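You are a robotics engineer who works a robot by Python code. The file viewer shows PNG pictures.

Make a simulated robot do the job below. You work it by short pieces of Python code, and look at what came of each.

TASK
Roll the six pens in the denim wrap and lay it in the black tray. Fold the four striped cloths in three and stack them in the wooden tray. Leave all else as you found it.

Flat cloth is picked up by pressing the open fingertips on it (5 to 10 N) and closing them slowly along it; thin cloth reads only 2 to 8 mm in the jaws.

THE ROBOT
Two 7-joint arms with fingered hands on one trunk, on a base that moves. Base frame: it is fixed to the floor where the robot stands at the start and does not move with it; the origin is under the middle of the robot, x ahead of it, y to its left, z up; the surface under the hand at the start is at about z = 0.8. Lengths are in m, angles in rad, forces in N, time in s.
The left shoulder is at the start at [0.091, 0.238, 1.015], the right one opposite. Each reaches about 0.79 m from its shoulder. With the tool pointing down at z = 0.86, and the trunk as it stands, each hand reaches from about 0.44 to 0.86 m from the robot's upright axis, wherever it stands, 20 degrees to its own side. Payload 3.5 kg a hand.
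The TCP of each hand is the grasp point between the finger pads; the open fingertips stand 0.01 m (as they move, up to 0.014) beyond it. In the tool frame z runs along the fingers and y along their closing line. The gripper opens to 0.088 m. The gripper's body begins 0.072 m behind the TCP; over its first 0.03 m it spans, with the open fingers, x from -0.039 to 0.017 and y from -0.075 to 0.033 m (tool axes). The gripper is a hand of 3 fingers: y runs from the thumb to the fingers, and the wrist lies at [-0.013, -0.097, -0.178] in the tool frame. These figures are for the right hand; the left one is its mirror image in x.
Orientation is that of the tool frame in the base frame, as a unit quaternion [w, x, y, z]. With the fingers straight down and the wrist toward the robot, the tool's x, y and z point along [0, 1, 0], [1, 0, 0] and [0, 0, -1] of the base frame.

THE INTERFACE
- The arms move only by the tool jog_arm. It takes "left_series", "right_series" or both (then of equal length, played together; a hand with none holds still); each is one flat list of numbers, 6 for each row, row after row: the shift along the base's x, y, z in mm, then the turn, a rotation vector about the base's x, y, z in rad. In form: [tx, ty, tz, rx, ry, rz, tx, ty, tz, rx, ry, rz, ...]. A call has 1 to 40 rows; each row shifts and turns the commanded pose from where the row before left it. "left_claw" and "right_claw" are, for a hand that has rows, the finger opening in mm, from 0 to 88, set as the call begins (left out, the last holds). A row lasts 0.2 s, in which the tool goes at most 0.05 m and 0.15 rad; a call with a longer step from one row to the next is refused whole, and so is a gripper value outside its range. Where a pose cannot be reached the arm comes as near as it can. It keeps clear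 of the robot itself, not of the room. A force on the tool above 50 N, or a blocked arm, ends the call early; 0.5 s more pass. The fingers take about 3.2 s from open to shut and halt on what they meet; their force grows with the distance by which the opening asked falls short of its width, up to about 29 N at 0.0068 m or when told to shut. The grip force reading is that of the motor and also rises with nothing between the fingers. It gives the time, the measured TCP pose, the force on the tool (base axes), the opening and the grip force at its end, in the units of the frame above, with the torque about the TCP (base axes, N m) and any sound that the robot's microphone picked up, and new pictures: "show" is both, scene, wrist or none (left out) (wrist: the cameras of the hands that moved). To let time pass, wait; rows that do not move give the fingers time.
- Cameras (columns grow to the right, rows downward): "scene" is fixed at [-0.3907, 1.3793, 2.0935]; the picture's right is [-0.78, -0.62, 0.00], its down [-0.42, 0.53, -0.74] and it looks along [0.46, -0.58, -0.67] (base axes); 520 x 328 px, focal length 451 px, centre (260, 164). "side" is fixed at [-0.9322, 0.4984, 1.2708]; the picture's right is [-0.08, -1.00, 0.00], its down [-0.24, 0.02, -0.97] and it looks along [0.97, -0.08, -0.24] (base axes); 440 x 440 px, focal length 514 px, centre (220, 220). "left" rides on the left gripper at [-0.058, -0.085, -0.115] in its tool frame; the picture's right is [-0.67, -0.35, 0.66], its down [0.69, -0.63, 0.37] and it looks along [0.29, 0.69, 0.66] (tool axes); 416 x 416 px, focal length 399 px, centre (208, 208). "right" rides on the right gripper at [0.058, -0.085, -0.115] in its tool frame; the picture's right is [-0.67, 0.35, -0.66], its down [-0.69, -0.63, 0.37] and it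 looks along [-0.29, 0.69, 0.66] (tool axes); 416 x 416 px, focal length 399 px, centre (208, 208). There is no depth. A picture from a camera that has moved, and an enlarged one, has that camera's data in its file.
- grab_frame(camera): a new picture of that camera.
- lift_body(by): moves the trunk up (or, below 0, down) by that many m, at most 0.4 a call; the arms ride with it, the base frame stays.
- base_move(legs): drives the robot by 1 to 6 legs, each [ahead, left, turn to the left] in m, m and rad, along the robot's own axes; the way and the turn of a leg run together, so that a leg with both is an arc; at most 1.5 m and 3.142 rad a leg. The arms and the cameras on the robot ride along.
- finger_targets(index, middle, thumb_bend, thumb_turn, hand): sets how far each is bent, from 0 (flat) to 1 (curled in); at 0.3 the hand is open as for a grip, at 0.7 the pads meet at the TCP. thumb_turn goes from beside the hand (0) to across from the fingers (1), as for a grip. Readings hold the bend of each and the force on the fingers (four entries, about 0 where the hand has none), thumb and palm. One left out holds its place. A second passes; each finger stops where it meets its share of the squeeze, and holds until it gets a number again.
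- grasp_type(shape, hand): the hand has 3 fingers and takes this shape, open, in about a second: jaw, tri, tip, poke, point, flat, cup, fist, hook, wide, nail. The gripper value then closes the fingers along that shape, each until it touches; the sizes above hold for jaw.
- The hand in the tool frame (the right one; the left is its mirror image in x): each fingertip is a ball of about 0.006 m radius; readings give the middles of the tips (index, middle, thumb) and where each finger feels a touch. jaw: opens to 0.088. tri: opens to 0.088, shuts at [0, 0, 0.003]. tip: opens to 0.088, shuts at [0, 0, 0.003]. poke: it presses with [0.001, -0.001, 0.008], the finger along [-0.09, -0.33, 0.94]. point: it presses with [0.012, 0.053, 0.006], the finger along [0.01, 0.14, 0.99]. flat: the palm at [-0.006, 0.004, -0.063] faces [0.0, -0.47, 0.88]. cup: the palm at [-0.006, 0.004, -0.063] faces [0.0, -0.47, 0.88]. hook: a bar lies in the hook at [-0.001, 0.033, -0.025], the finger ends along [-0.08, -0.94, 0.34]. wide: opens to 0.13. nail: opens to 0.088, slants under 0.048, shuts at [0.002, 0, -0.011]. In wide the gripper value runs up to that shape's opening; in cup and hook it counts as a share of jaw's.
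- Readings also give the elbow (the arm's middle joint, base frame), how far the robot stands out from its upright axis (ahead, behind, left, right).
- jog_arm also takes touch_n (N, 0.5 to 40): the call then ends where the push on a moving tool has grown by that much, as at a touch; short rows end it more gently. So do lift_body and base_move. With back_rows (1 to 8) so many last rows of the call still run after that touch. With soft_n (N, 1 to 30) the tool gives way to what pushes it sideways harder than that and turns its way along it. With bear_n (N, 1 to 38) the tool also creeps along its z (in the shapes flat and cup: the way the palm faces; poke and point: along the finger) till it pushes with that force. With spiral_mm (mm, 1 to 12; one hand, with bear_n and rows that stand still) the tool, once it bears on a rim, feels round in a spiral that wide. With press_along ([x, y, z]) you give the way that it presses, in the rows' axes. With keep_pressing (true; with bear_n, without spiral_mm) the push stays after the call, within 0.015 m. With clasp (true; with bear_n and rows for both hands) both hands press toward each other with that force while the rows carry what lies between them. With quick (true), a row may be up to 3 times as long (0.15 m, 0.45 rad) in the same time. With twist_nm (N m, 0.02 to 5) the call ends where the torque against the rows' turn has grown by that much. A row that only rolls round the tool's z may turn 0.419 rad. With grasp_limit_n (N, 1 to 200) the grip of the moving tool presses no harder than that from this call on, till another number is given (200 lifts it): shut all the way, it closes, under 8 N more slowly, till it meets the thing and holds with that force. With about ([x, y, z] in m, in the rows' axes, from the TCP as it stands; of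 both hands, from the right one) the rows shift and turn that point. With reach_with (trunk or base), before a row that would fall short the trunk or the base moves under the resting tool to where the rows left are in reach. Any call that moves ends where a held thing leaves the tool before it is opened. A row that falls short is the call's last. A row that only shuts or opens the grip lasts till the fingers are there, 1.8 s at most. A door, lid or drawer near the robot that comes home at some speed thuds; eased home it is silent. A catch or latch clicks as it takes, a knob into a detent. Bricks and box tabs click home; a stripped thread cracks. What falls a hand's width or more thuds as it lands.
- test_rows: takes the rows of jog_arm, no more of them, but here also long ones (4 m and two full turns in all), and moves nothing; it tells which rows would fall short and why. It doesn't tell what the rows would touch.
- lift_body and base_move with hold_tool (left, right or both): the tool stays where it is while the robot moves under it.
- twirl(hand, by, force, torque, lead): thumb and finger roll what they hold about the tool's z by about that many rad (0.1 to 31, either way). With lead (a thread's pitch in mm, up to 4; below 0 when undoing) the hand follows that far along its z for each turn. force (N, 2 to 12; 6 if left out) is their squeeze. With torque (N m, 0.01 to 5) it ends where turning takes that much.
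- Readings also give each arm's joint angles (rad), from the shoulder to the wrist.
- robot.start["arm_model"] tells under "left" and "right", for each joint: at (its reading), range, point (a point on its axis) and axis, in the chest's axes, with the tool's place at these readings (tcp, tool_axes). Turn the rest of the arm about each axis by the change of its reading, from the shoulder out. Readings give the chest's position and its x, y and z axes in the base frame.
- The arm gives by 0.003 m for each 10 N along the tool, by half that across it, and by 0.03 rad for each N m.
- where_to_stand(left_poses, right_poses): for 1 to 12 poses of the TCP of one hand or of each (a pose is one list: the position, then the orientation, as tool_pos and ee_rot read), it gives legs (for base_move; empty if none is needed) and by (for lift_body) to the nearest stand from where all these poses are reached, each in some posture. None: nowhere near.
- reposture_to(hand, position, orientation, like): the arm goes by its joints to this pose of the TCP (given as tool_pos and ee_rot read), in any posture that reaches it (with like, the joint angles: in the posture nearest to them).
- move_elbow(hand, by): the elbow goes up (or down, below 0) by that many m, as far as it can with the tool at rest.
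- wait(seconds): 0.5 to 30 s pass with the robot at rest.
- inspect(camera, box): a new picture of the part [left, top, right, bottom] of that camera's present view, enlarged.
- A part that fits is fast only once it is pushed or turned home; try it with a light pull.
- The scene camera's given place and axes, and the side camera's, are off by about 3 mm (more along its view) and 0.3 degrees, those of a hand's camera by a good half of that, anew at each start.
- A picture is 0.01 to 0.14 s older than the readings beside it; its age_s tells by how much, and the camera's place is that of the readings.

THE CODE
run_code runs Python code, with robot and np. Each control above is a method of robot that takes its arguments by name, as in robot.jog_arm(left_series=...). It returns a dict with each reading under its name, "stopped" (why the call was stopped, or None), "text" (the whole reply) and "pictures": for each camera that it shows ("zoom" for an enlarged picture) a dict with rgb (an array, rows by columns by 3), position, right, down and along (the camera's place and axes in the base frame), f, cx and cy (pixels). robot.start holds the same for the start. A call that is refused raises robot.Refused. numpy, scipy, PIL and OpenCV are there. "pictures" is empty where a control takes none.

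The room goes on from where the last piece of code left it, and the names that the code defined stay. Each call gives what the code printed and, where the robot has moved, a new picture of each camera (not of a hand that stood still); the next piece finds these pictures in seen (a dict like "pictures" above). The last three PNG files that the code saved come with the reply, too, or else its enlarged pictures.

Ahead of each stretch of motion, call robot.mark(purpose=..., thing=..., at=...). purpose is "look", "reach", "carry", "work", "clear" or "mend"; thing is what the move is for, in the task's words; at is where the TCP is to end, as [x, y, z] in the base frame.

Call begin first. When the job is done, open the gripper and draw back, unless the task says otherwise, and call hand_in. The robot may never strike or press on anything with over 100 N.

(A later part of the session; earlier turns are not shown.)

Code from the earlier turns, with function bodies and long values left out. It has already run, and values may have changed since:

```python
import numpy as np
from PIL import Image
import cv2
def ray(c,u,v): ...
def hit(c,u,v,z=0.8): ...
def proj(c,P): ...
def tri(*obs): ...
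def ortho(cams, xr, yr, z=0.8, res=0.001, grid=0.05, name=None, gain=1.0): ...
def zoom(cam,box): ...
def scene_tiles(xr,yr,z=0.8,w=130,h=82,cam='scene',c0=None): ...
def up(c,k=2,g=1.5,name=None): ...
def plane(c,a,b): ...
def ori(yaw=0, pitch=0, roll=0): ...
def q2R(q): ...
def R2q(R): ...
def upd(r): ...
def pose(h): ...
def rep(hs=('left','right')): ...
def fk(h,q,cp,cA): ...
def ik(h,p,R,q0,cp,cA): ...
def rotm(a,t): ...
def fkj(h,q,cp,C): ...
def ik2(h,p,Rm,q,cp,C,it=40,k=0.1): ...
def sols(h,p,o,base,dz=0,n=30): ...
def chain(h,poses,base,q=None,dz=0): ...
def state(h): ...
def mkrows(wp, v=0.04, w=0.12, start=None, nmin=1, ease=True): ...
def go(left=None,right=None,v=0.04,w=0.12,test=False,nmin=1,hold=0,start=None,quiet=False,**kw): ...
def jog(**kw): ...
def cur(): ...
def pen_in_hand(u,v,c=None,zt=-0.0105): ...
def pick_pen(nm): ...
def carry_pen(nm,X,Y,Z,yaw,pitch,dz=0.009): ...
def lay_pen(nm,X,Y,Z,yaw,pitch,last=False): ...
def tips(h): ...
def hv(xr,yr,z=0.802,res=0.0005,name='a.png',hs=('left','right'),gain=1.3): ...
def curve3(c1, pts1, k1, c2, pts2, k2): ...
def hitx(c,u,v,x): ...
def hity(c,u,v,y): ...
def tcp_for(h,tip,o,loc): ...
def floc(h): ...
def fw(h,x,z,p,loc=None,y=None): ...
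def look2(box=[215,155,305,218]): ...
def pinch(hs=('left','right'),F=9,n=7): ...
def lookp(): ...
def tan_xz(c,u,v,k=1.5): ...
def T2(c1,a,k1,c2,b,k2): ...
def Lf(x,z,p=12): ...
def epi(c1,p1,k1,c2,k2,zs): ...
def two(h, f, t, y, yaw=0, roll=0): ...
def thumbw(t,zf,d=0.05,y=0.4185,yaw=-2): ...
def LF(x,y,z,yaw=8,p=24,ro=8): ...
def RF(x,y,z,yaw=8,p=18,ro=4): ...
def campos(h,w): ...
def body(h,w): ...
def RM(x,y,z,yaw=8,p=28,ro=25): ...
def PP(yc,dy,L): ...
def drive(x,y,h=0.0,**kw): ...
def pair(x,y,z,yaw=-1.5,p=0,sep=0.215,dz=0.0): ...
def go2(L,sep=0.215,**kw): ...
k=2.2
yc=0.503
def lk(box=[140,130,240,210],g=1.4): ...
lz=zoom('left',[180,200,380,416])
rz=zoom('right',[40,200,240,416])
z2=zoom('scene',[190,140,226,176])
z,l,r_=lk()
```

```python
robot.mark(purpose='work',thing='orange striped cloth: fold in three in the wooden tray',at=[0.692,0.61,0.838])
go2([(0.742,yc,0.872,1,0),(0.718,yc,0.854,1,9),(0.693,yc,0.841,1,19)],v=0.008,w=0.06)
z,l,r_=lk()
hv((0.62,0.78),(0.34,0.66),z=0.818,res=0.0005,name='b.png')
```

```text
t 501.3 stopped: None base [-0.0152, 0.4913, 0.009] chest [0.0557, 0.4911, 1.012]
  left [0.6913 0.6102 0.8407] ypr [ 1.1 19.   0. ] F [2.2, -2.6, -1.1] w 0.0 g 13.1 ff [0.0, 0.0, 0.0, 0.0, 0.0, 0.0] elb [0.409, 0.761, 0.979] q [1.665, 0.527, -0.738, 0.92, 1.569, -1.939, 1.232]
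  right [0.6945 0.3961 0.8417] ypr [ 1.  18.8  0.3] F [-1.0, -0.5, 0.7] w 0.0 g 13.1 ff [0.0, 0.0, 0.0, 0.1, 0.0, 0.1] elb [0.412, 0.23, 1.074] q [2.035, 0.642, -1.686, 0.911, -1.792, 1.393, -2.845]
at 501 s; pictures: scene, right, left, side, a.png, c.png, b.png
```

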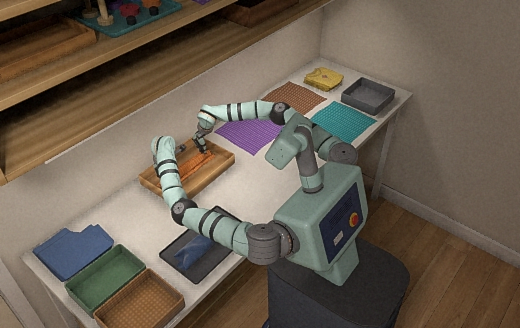

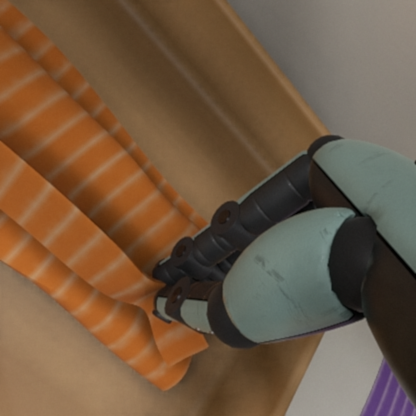

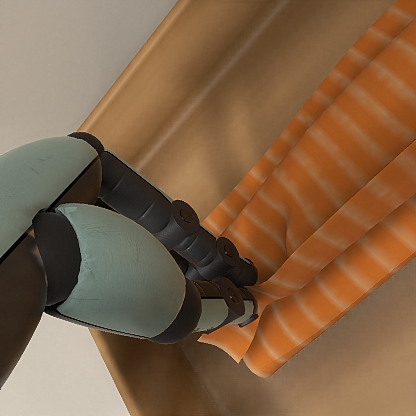

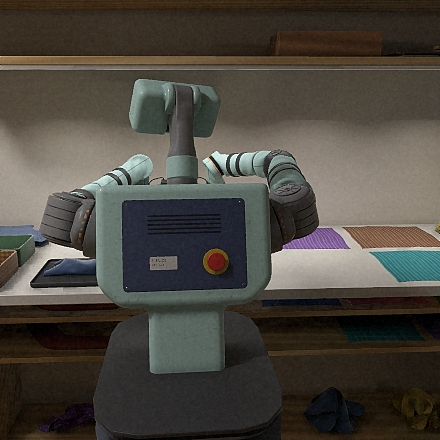

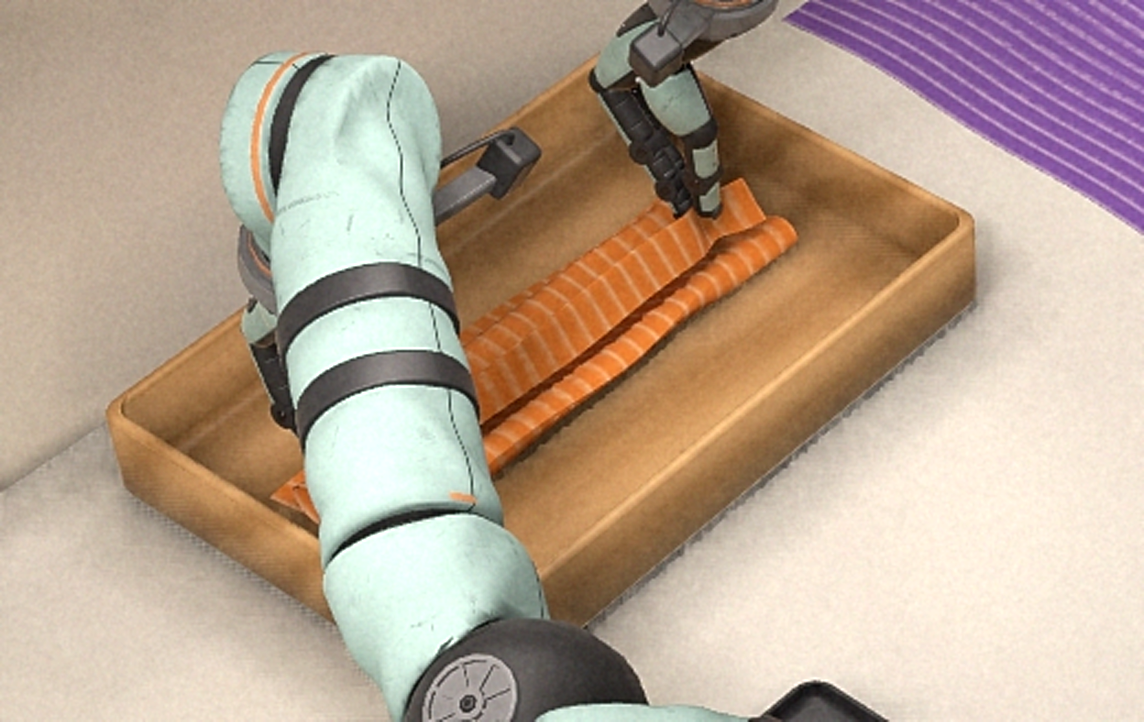

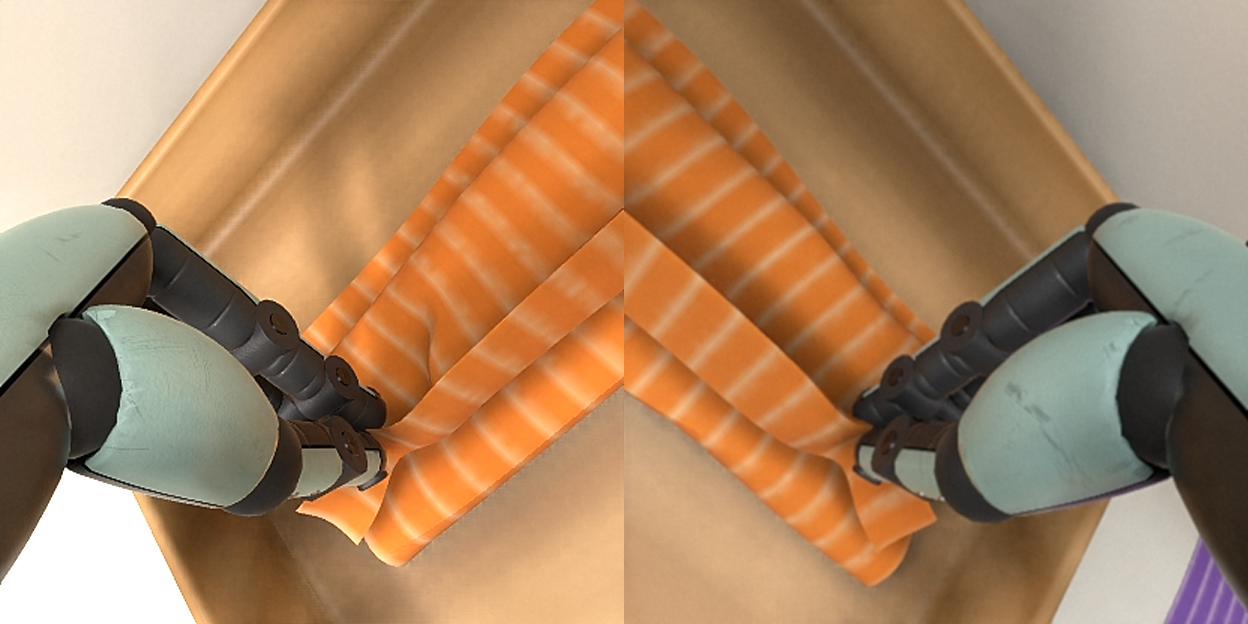

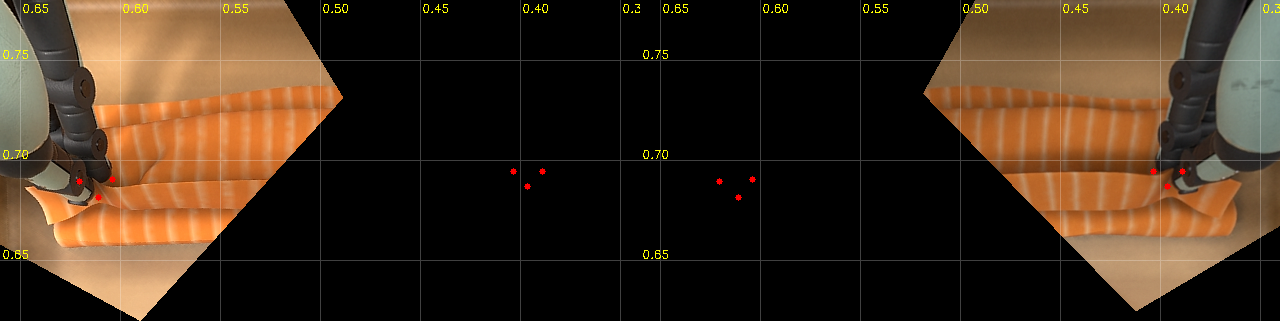

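```python
go2([(0.693,yc,0.826,1,19)],v=0.004,hold=1)
z,l,r_=lk()
hv((0.62,0.78),(0.34,0.66),z=0.818,res=0.0005,name='b.png')
```

```text
t 502.5 stopped: None base [-0.0152, 0.4913, 0.009] chest [0.0558, 0.4909, 1.012]
  left [0.6914 0.6106 0.8268] ypr [ 1.1 19.1  0.1] F [0.9, -3.1, -0.1] w 0.0 g 13.1 ff [0.0, 0.0, 0.0, 0.0, 0.0, 0.0] elb [0.408, 0.762, 0.971] q [1.642, 0.524, -0.744, 0.925, 1.545, -1.908, 1.22]
  right [0.6959 0.3954 0.826 ] ypr [ 0.9 19.1 -0.1] F [0.0, -1.2, 0.2] w 0.0 g 12.4 ff [0.0, 0.1, 0.1, 0.0, 0.0, 0.1] elb [0.414, 0.233, 1.065] q [2.009, 0.623, -1.689, 0.887, -1.792, 1.377, -2.847]
at 503 s; pictures: scene, right, left, side, a.png, c.png, b.png
```

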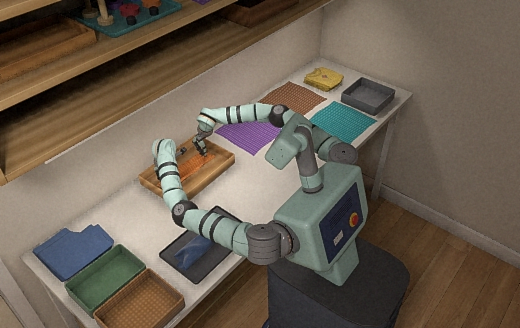

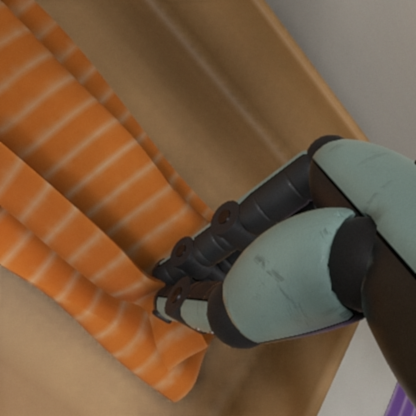

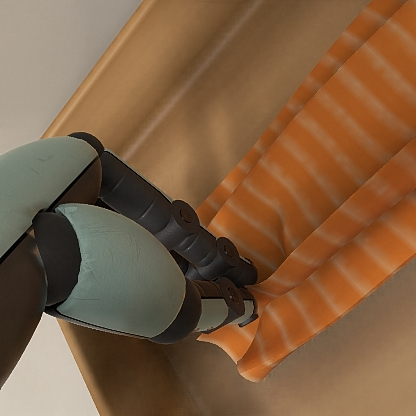

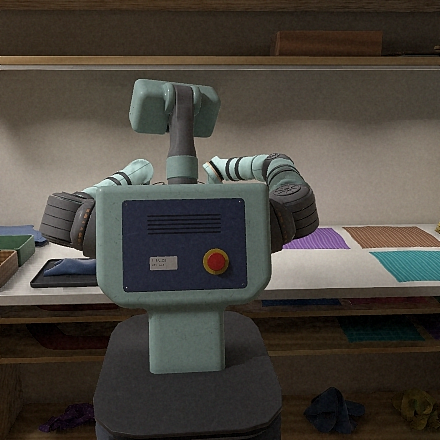

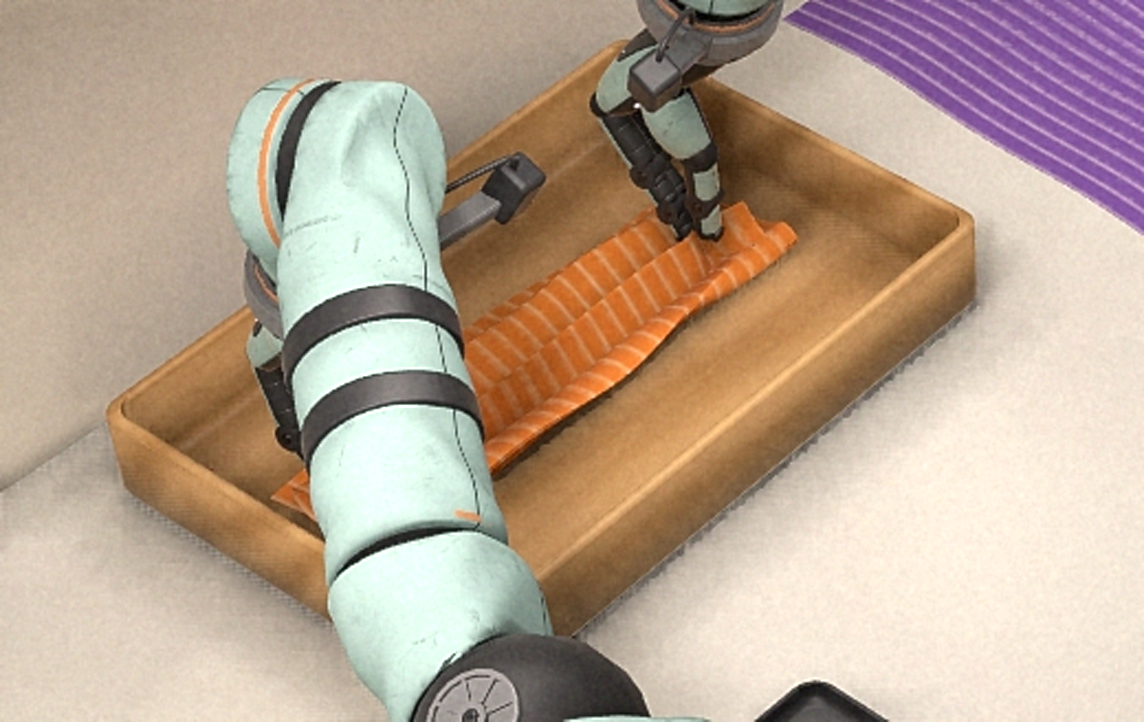

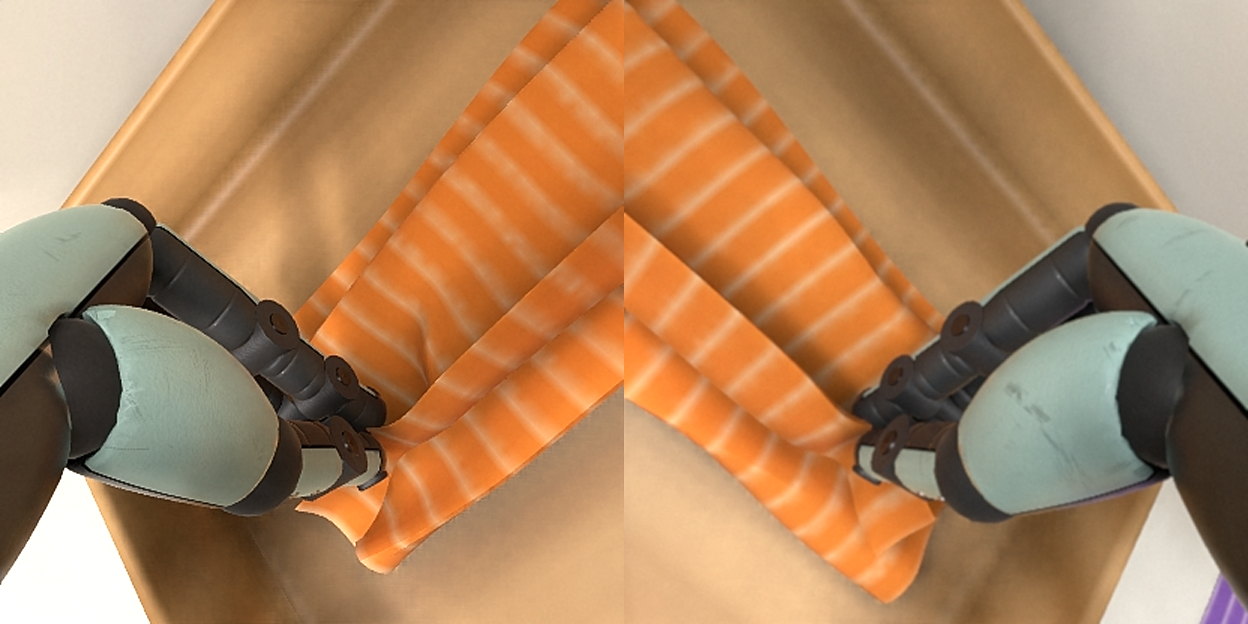

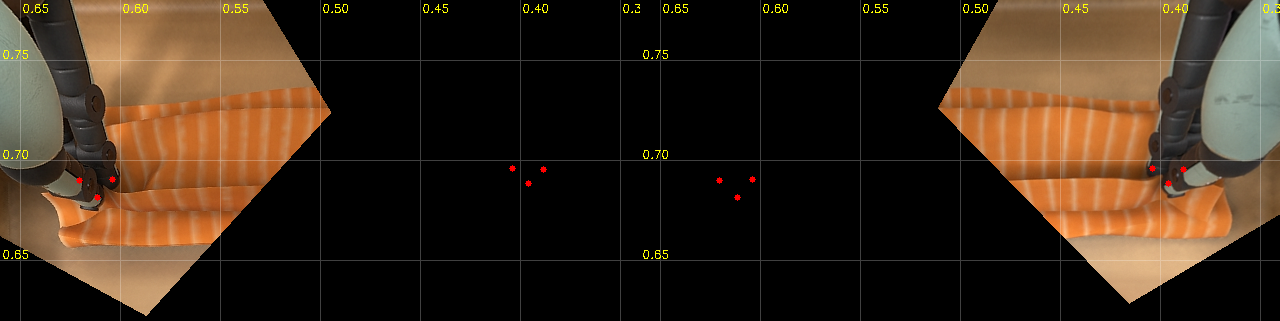

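```python
robot.mark(purpose='clear',thing='orange striped cloth',at=[0.686,0.61,0.86])
go2([(0.691,yc,0.8225,1,10),(0.686,yc,0.8215,1,2)],v=0.002,w=0.06,hold=1,left_claw=24,right_claw=24)
print(tips('left').round(4),tips('right').round(4))
z,l,r_=lk()
hv((0.62,0.78),(0.34,0.66),z=0.818,res=0.0005,name='b.png')
```

```text
t 504.3 stopped: None base [-0.0152, 0.4913, 0.009] chest [0.0553, 0.491, 1.0122]
  left [0.6834 0.6106 0.8209] ypr [ 0.8  1.7 -0.1] F [2.9, -0.3, -0.8] w 0.0248 g 0.1 ff [0.0, 0.1, 0.1, 0.0, 0.1, 0.0] elb [0.388, 0.819, 0.94] q [1.48, 0.679, -0.798, 1.389, 1.285, -1.724, 1.393]
  right [0.6867 0.3949 0.8213] ypr [1.3 1.9 0. ] F [0.1, -2.8, 1.1] w 0.0252 g 0.0 ff [0.0, 0.0, 0.0, 0.0, 0.0, 0.0] elb [0.401, 0.178, 1.082] q [2.023, 0.819, -1.735, 1.374, -2.145, 1.108, -2.279]
[[0.7014 0.6058 0.8172]
 [0.7011 0.62   0.8175]
 [0.6639 0.6107 0.8192]] [[0.7045 0.4007 0.8176]
 [0.7046 0.3851 0.8177]
 [0.6678 0.395  0.8195]]
at 504 s; pictures: scene, right, left, side, a.png, c.png, b.png
```

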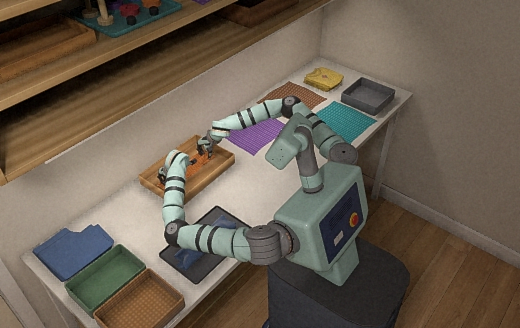

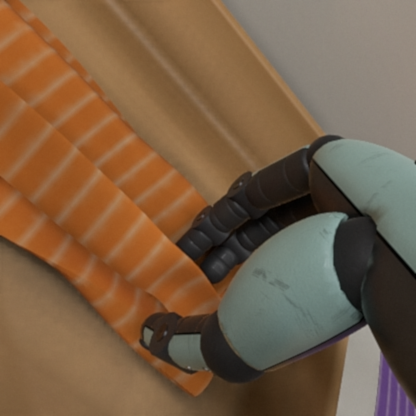

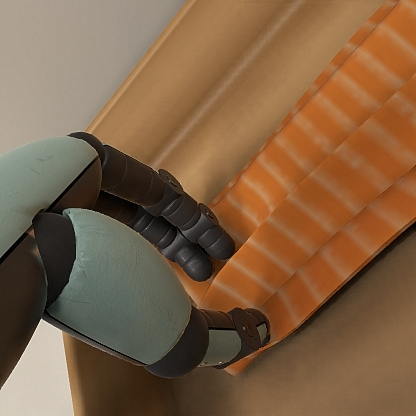

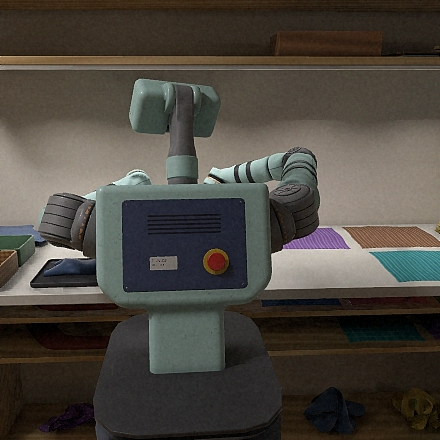

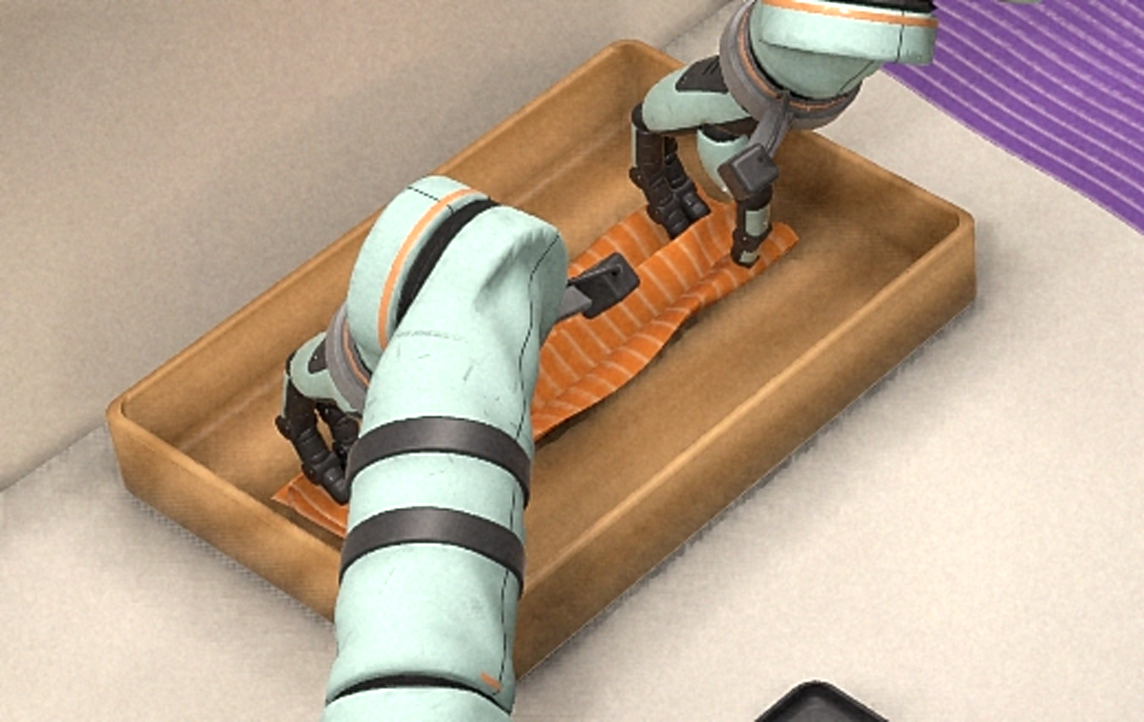

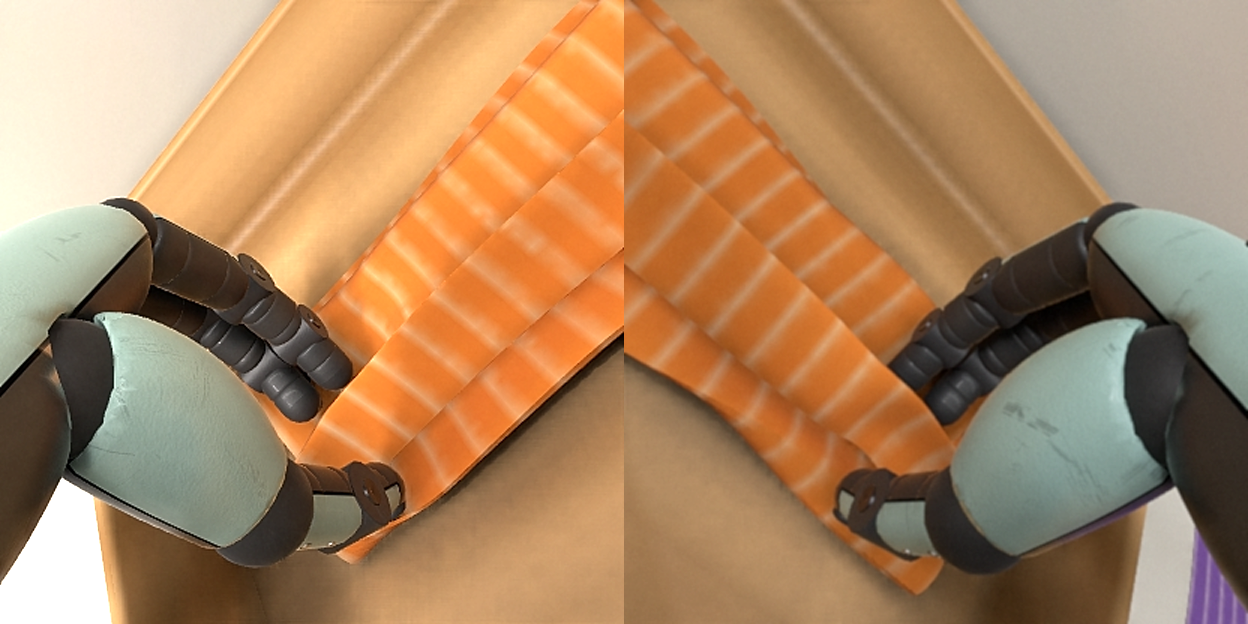

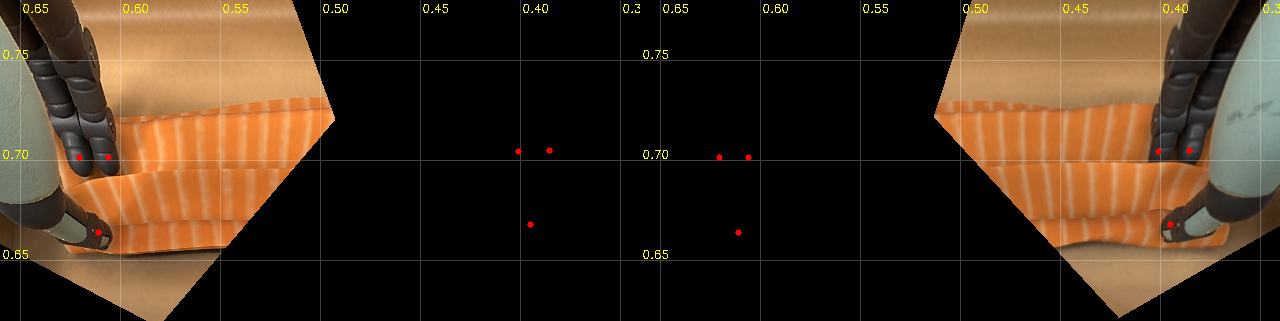

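```python
go2([(0.685,yc,0.84,1,2),(0.675,yc,0.885,1,6)],v=0.012,left_claw=30,right_claw=30)
z,l,r_=lk()
hv((0.62,0.78),(0.34,0.66),z=0.818,res=0.0005,name='b.png')
```

```text
t 506.0 stopped: None base [-0.0152, 0.4913, 0.009] chest [0.0553, 0.491, 1.0122]
  left [0.673  0.6111 0.885 ] ypr [ 0.6  6.4 -0.2] F [0.5, -2.5, -2.1] w 0.03 g 0.1 ff [0.0, 0.0, 0.0, 0.0, 0.0, 0.0] elb [0.398, 0.813, 0.979] q [1.609, 0.695, -0.759, 1.346, 1.524, -1.932, 1.438]
  right [0.6762 0.3964 0.885 ] ypr [ 0.8  6.1 -0. ] F [1.9, -2.6, -0.9] w 0.03 g 0.1 ff [0.0, 0.1, 0.0, 0.0, 0.0, 0.1] elb [0.392, 0.181, 1.116] q [2.14, 0.84, -1.714, 1.339, -1.99, 1.26, -2.464]
at 506 s; pictures: scene, right, left, side, a.png, c.png, b.png
```

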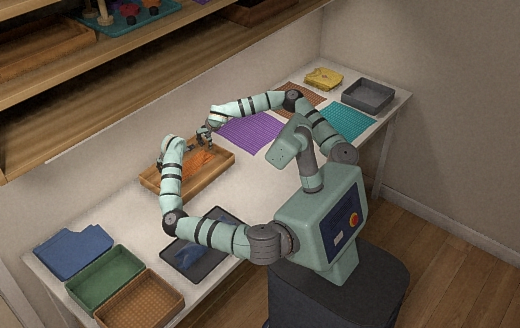

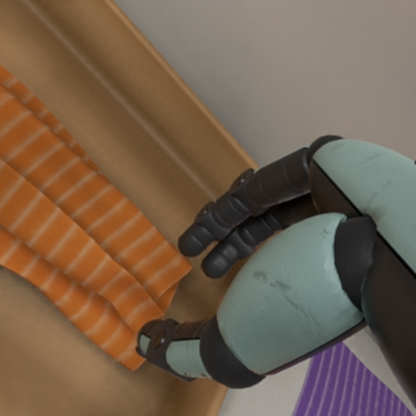

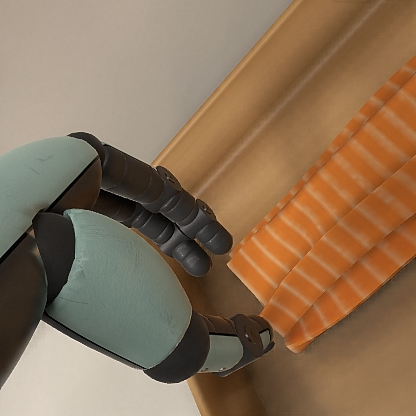

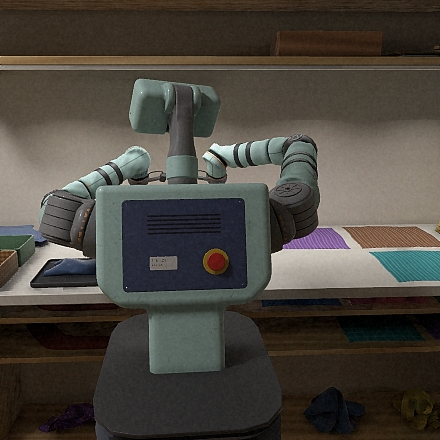

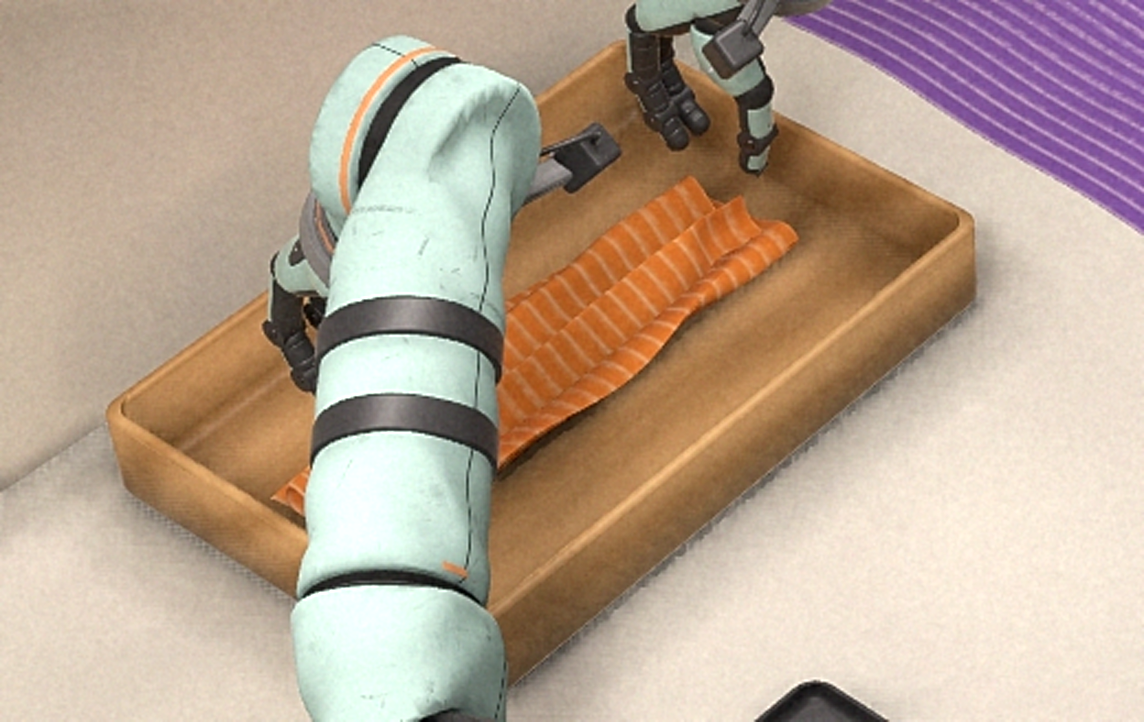

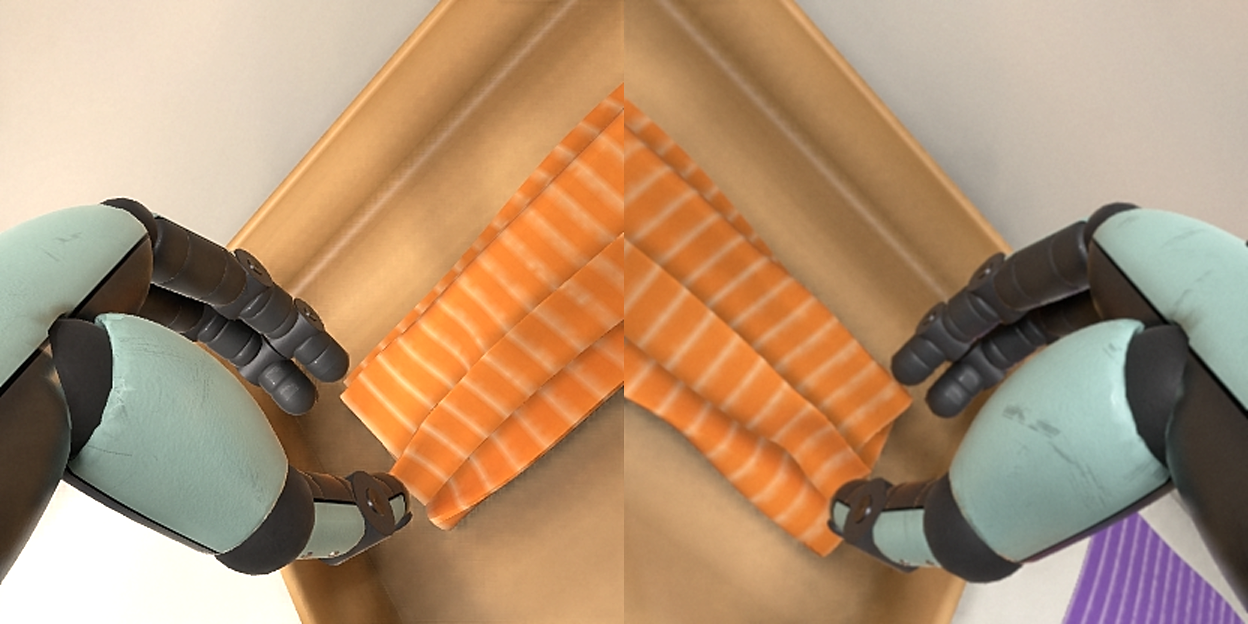

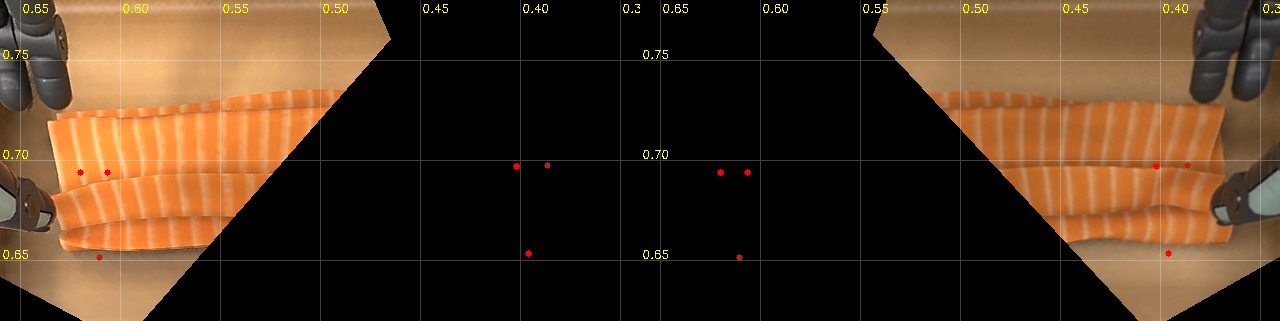

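```python
zp=zoom('scene',[208,100,292,160])
im=ortho(zp,(0.48,0.82),(-0.08,0.30),z=0.802,res=0.0005,name='a.png',gain=1.3,grid=0.02)
```

```text
at 506 s; pictures: a.png
```

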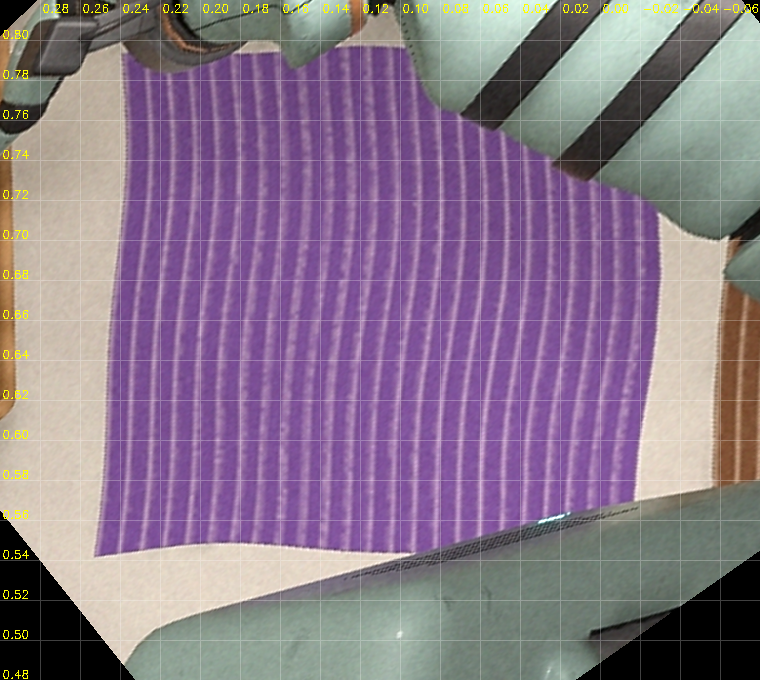

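```python
robot.mark(purpose='reach',thing='purple striped cloth',at=[0.569,0.224,0.84])
drive(-0.04,0.115)
go(left=[(0.569,0.224,0.84,-2.5,0,0)],right=[(0.560,0.009,0.84,-2.5,0,0)],v=0.025)
hv((0.50,0.64),(-0.04,0.28),res=0.0005,name='b.png')
z=zoom('scene',[140,135,240,205]);up(z,2.2,1.3,'a.png')
sd=zoom('side',[120,205,230,260]);up(sd,2.2,1.6,'c.png')
```

```text
t 508.8 stopped: None base [-0.0438, 0.1094, 0.012] chest [0.0312, 0.1121, 1.0122]
  left [0.6485 0.2335 0.8851] ypr [ 1.   6.3 -0.1] F [0.0, 1.9, -3.0] w 0.03 g 0.0 ff [0.0, 0.0, 0.0, 0.0, 0.1, 0.0] elb [0.373, 0.435, 0.979] q [1.609, 0.695, -0.759, 1.346, 1.524, -1.934, 1.44]
  right [0.6531 0.0185 0.8848] ypr [ 1.   6.2 -0.1] F [0.0, -1.0, -0.8] w 0.03 g 0.1 ff [0.0, 0.1, 0.1, 0.0, 0.0, 0.1] elb [0.369, -0.196, 1.116] q [2.14, 0.84, -1.714, 1.337, -1.99, 1.258, -2.466]
t 511.2 stopped: None base [-0.0438, 0.1096, 0.012] chest [0.0309, 0.1129, 1.0122]
  left [0.5693 0.2239 0.8402] ypr [-2.8  0.2 -0. ] F [0.1, -0.1, -1.3] w 0.03 g 0.2 ff [0.0, 0.1, 0.0, 0.0, 0.1, 0.0] elb [0.344, 0.486, 0.939] q [1.408, 0.824, -0.801, 1.85, 1.422, -1.934, 1.686]
  right [0.5606 0.0095 0.8394] ypr [-2.6  0.   0.2] F [1.6, -2.5, -1.1] w 0.03 g 0.1 ff [0.1, 0.1, 0.1, 0.0, 0.0, 0.1] elb [0.348, -0.245, 1.122] q [2.145, 1.014, -1.798, 1.918, -2.386, 1.3, -1.897]
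at 511 s; pictures: scene, right, left, side, b.png, a.png, c.png
```

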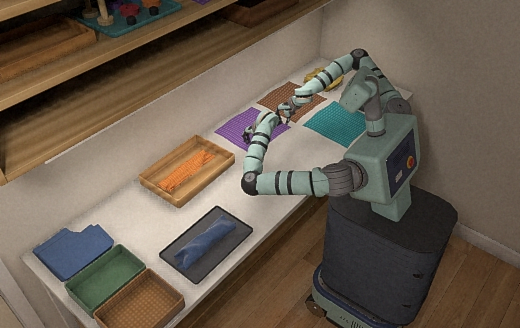

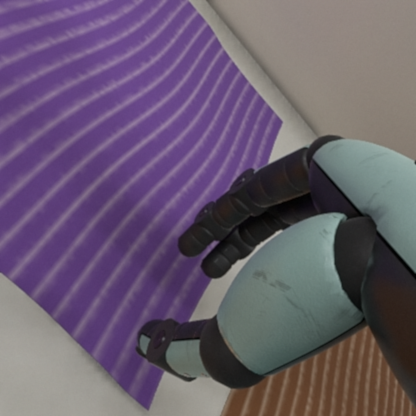

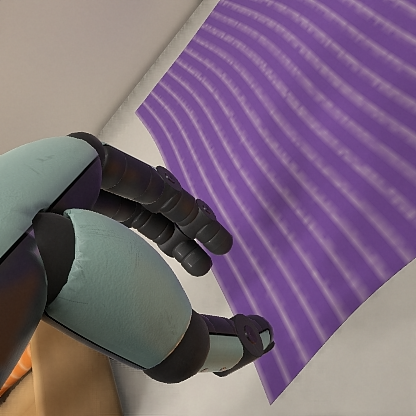

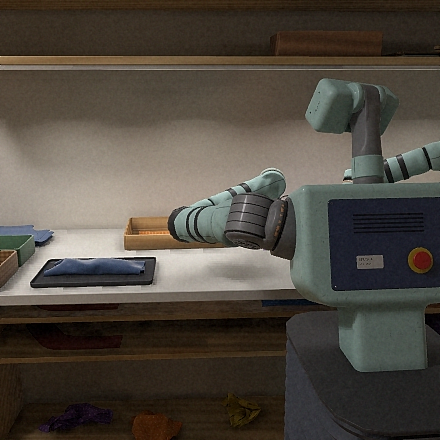

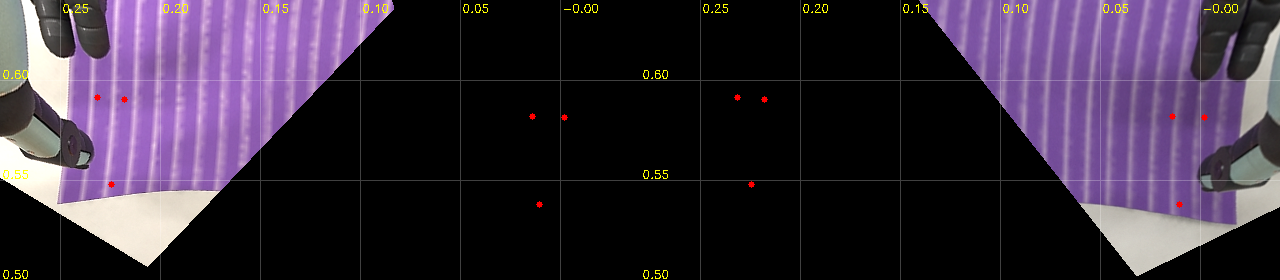

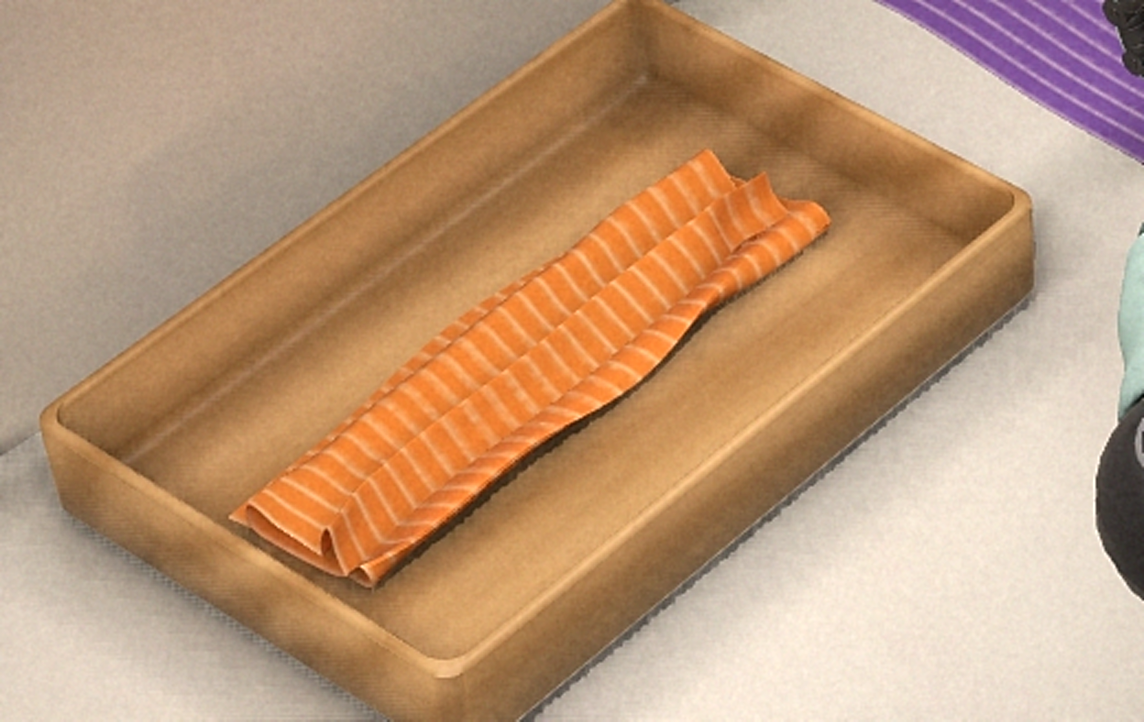

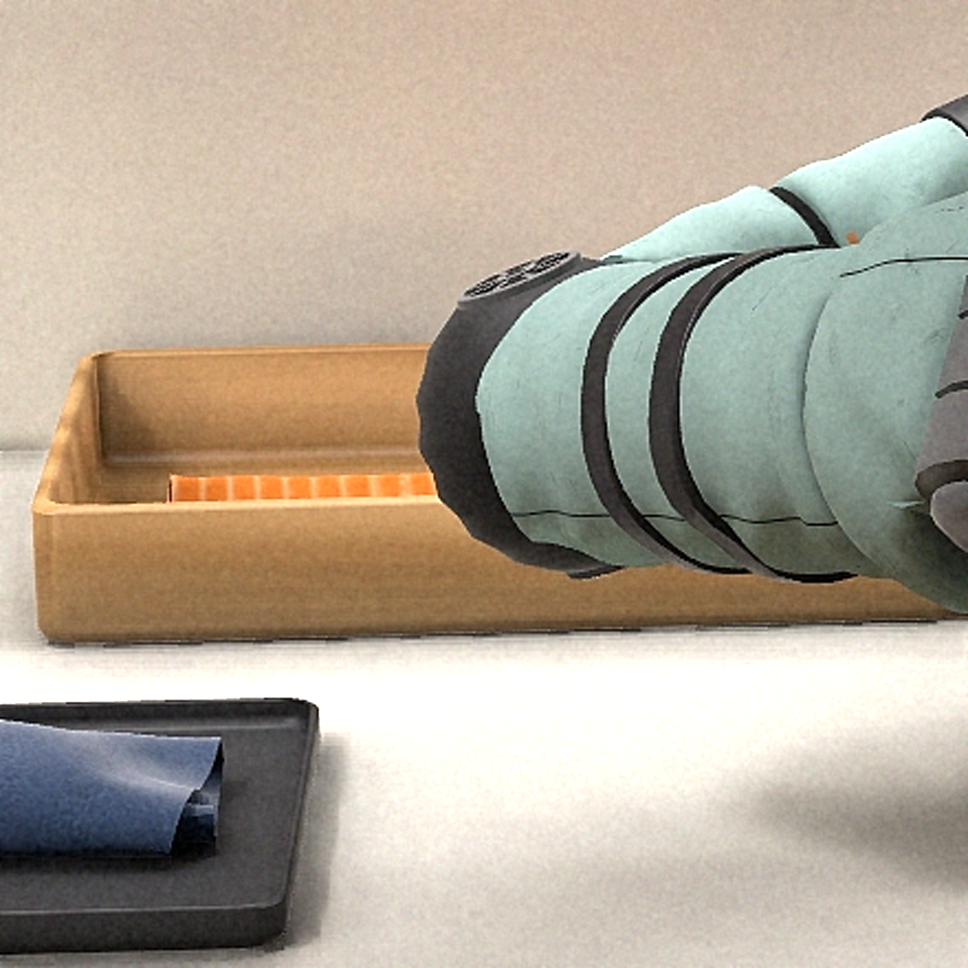

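```python
z=zoom('scene',[158,178,186,196]);up(z,2,1.4,'a.png')
for p in [(170,475),(300,475),(420,474)]: print(p,[hitx(sd,p[0]/k,p[1]/k,x).round(3).tolist() for x in (0.685,0.725)])
# profile on the plane y=0.636
xs=np.arange(0.76,0.63,-0.0002);zs=np.arange(0.85,0.79,-0.0002)
def prof(c,y,xr=(0.63,0.76),zr=(0.79,0.87),res=0.00015,g=1.4,name='b.png'):
    xs=np.arange(xr[1],xr[0],-res);zs=np.arange(zr[1],zr[0],-res);X,Z=np.meshgrid(xs,zs);P=np.stack([X,np.full_like(X,y),Z],-1)
    uv,d=proj(c,P);im=cv2.remap(np.ascontiguousarray(c['rgb']),(uv[...,0]-.5).astype(np.float32),(uv[...,1]-.5).astype(np.float32),cv2.INTER_CUBIC)
    im=np.clip(im*float(g),0,255).astype(np.uint8);o=im.copy()
    for x in np.arange(np.ceil(xr[0]*100)/100,xr[1],0.01):
        q=int((xr[1]-x)/res);cv2.line(o,(q,0),(q,o.shape[0]),(255,255,255),1)
    for zz_ in np.arange(np.ceil(zr[0]*100)/100,zr[1],0.01):
        q=int((zr[1]-zz_)/res);cv2.line(o,(0,q),(o.shape[1],q),(255,255,255),1)
    im=cv2.addWeighted(o,0.25,im,0.75,0)
    for x in np.arange(np.ceil(xr[0]*100)/100,xr[1],0.01): cv2.putText(im,'%.2f'%x,(int((xr[1]-x)/res)+2,12),0,0.4,(255,255,0),1)
    for zz_ in np.arange(np.ceil(zr[0]*100)/100,zr[1],0.01): cv2.putText(im,'%.2f'%zz_,(2,int((zr[1]-zz_)/res)-2),0,0.4,(255,255,0),1)
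    Image.fromarray(im).save(name)
z=zoom('scene',[152,170,192,200]);prof(z,0.638)
```

```text
(170, 475) [[0.685, 0.627, 0.831], [0.725, 0.63, 0.821]]
(300, 475) [[0.685, 0.58, 0.83], [0.725, 0.582, 0.82]]
(420, 474) [[0.685, 0.536, 0.83], [0.725, 0.537, 0.819]]
at 511 s; pictures: a.png, b.png
```

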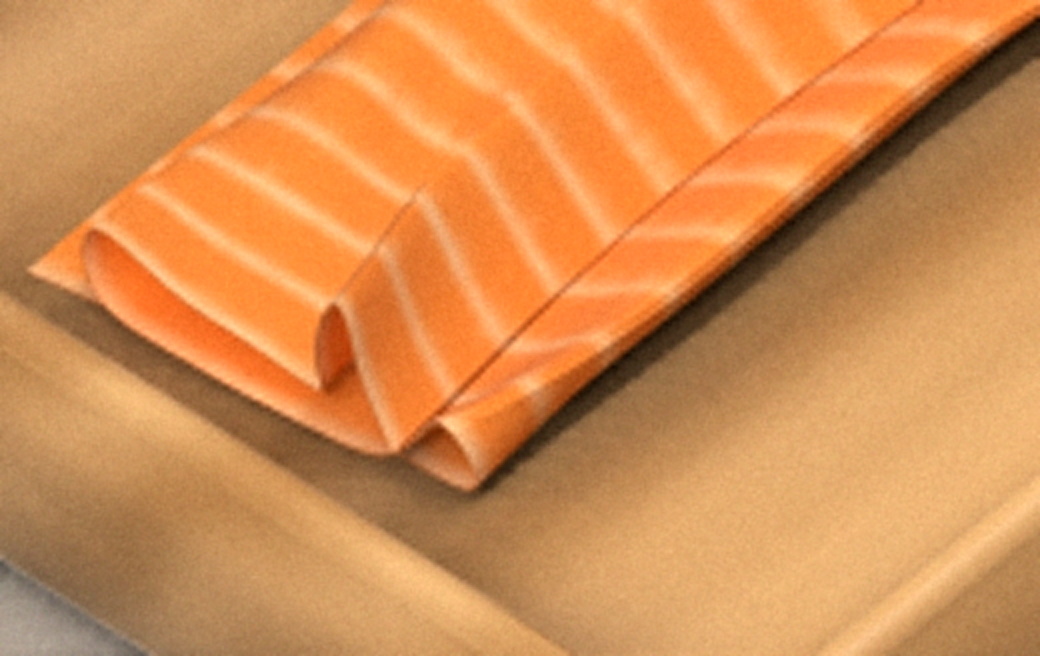

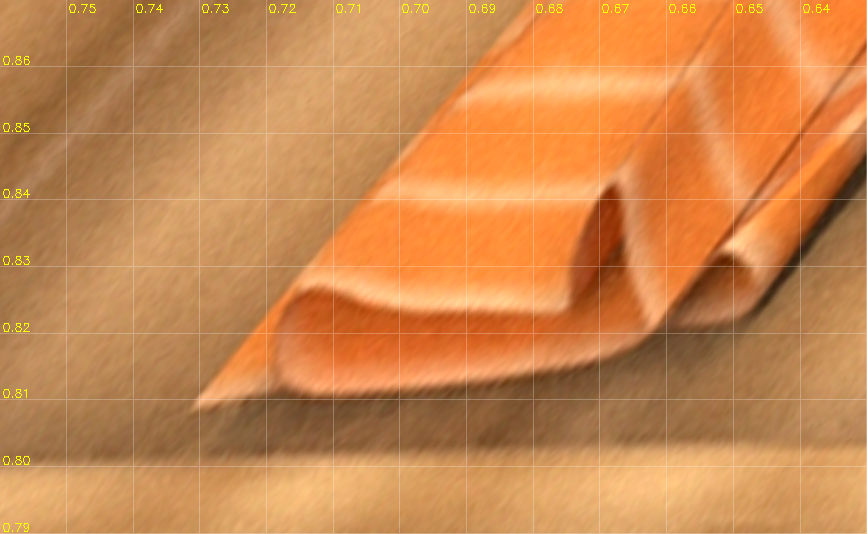

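```python
wp=[(0.60,0.26,0.88,-2,0,0),(0.675,0.43,0.885,1,0,0),(0.687,0.50,0.852,1,0,0)]
go(left=wp+[(0.687,0.50,0.82,1,0,0),(0.683,0.605,0.82,1,0,0)],test=True)
robot.mark(purpose='mend',thing='orange striped cloth: smooth the ridge in its top layer',at=[0.687,0.50,0.82])
go(left=wp,left_claw=6,v=0.035)
print(tips('left').round(4))
l=robot.grab_frame(camera='left')['pictures']['left'];up(l,2,1.4,'c.png')
z=zoom('scene',[140,135,240,205]);up(z,2.2,1.3,'a.png')
```

```text
14 rows: every row is in reach
left fingertips at the last pose, as now bent (base frame): [[0.704, 0.601, 0.817], [0.704, 0.615, 0.817], [0.661, 0.605, 0.817]]
t 514.4 stopped: None base [-0.0438, 0.1096, 0.012] chest [0.0309, 0.1137, 1.0122]
  left [0.6873 0.5006 0.8518] ypr [1.  0.2 0. ] F [-0.1, -1.1, -1.6] w 0.0052 g 0.0 ff [0.1, 0.0, 0.0, 0.0, 0.0, 0.1] elb [0.31, 0.544, 0.96] q [1.33, 1.033, -0.51, 1.124, 1.45, -1.473, 0.663]
[[0.6964 0.4954 0.8486]
 [0.6965 0.5092 0.8494]
 [0.6788 0.5005 0.8489]]
at 514 s; pictures: scene, left, side, c.png, a.png
```

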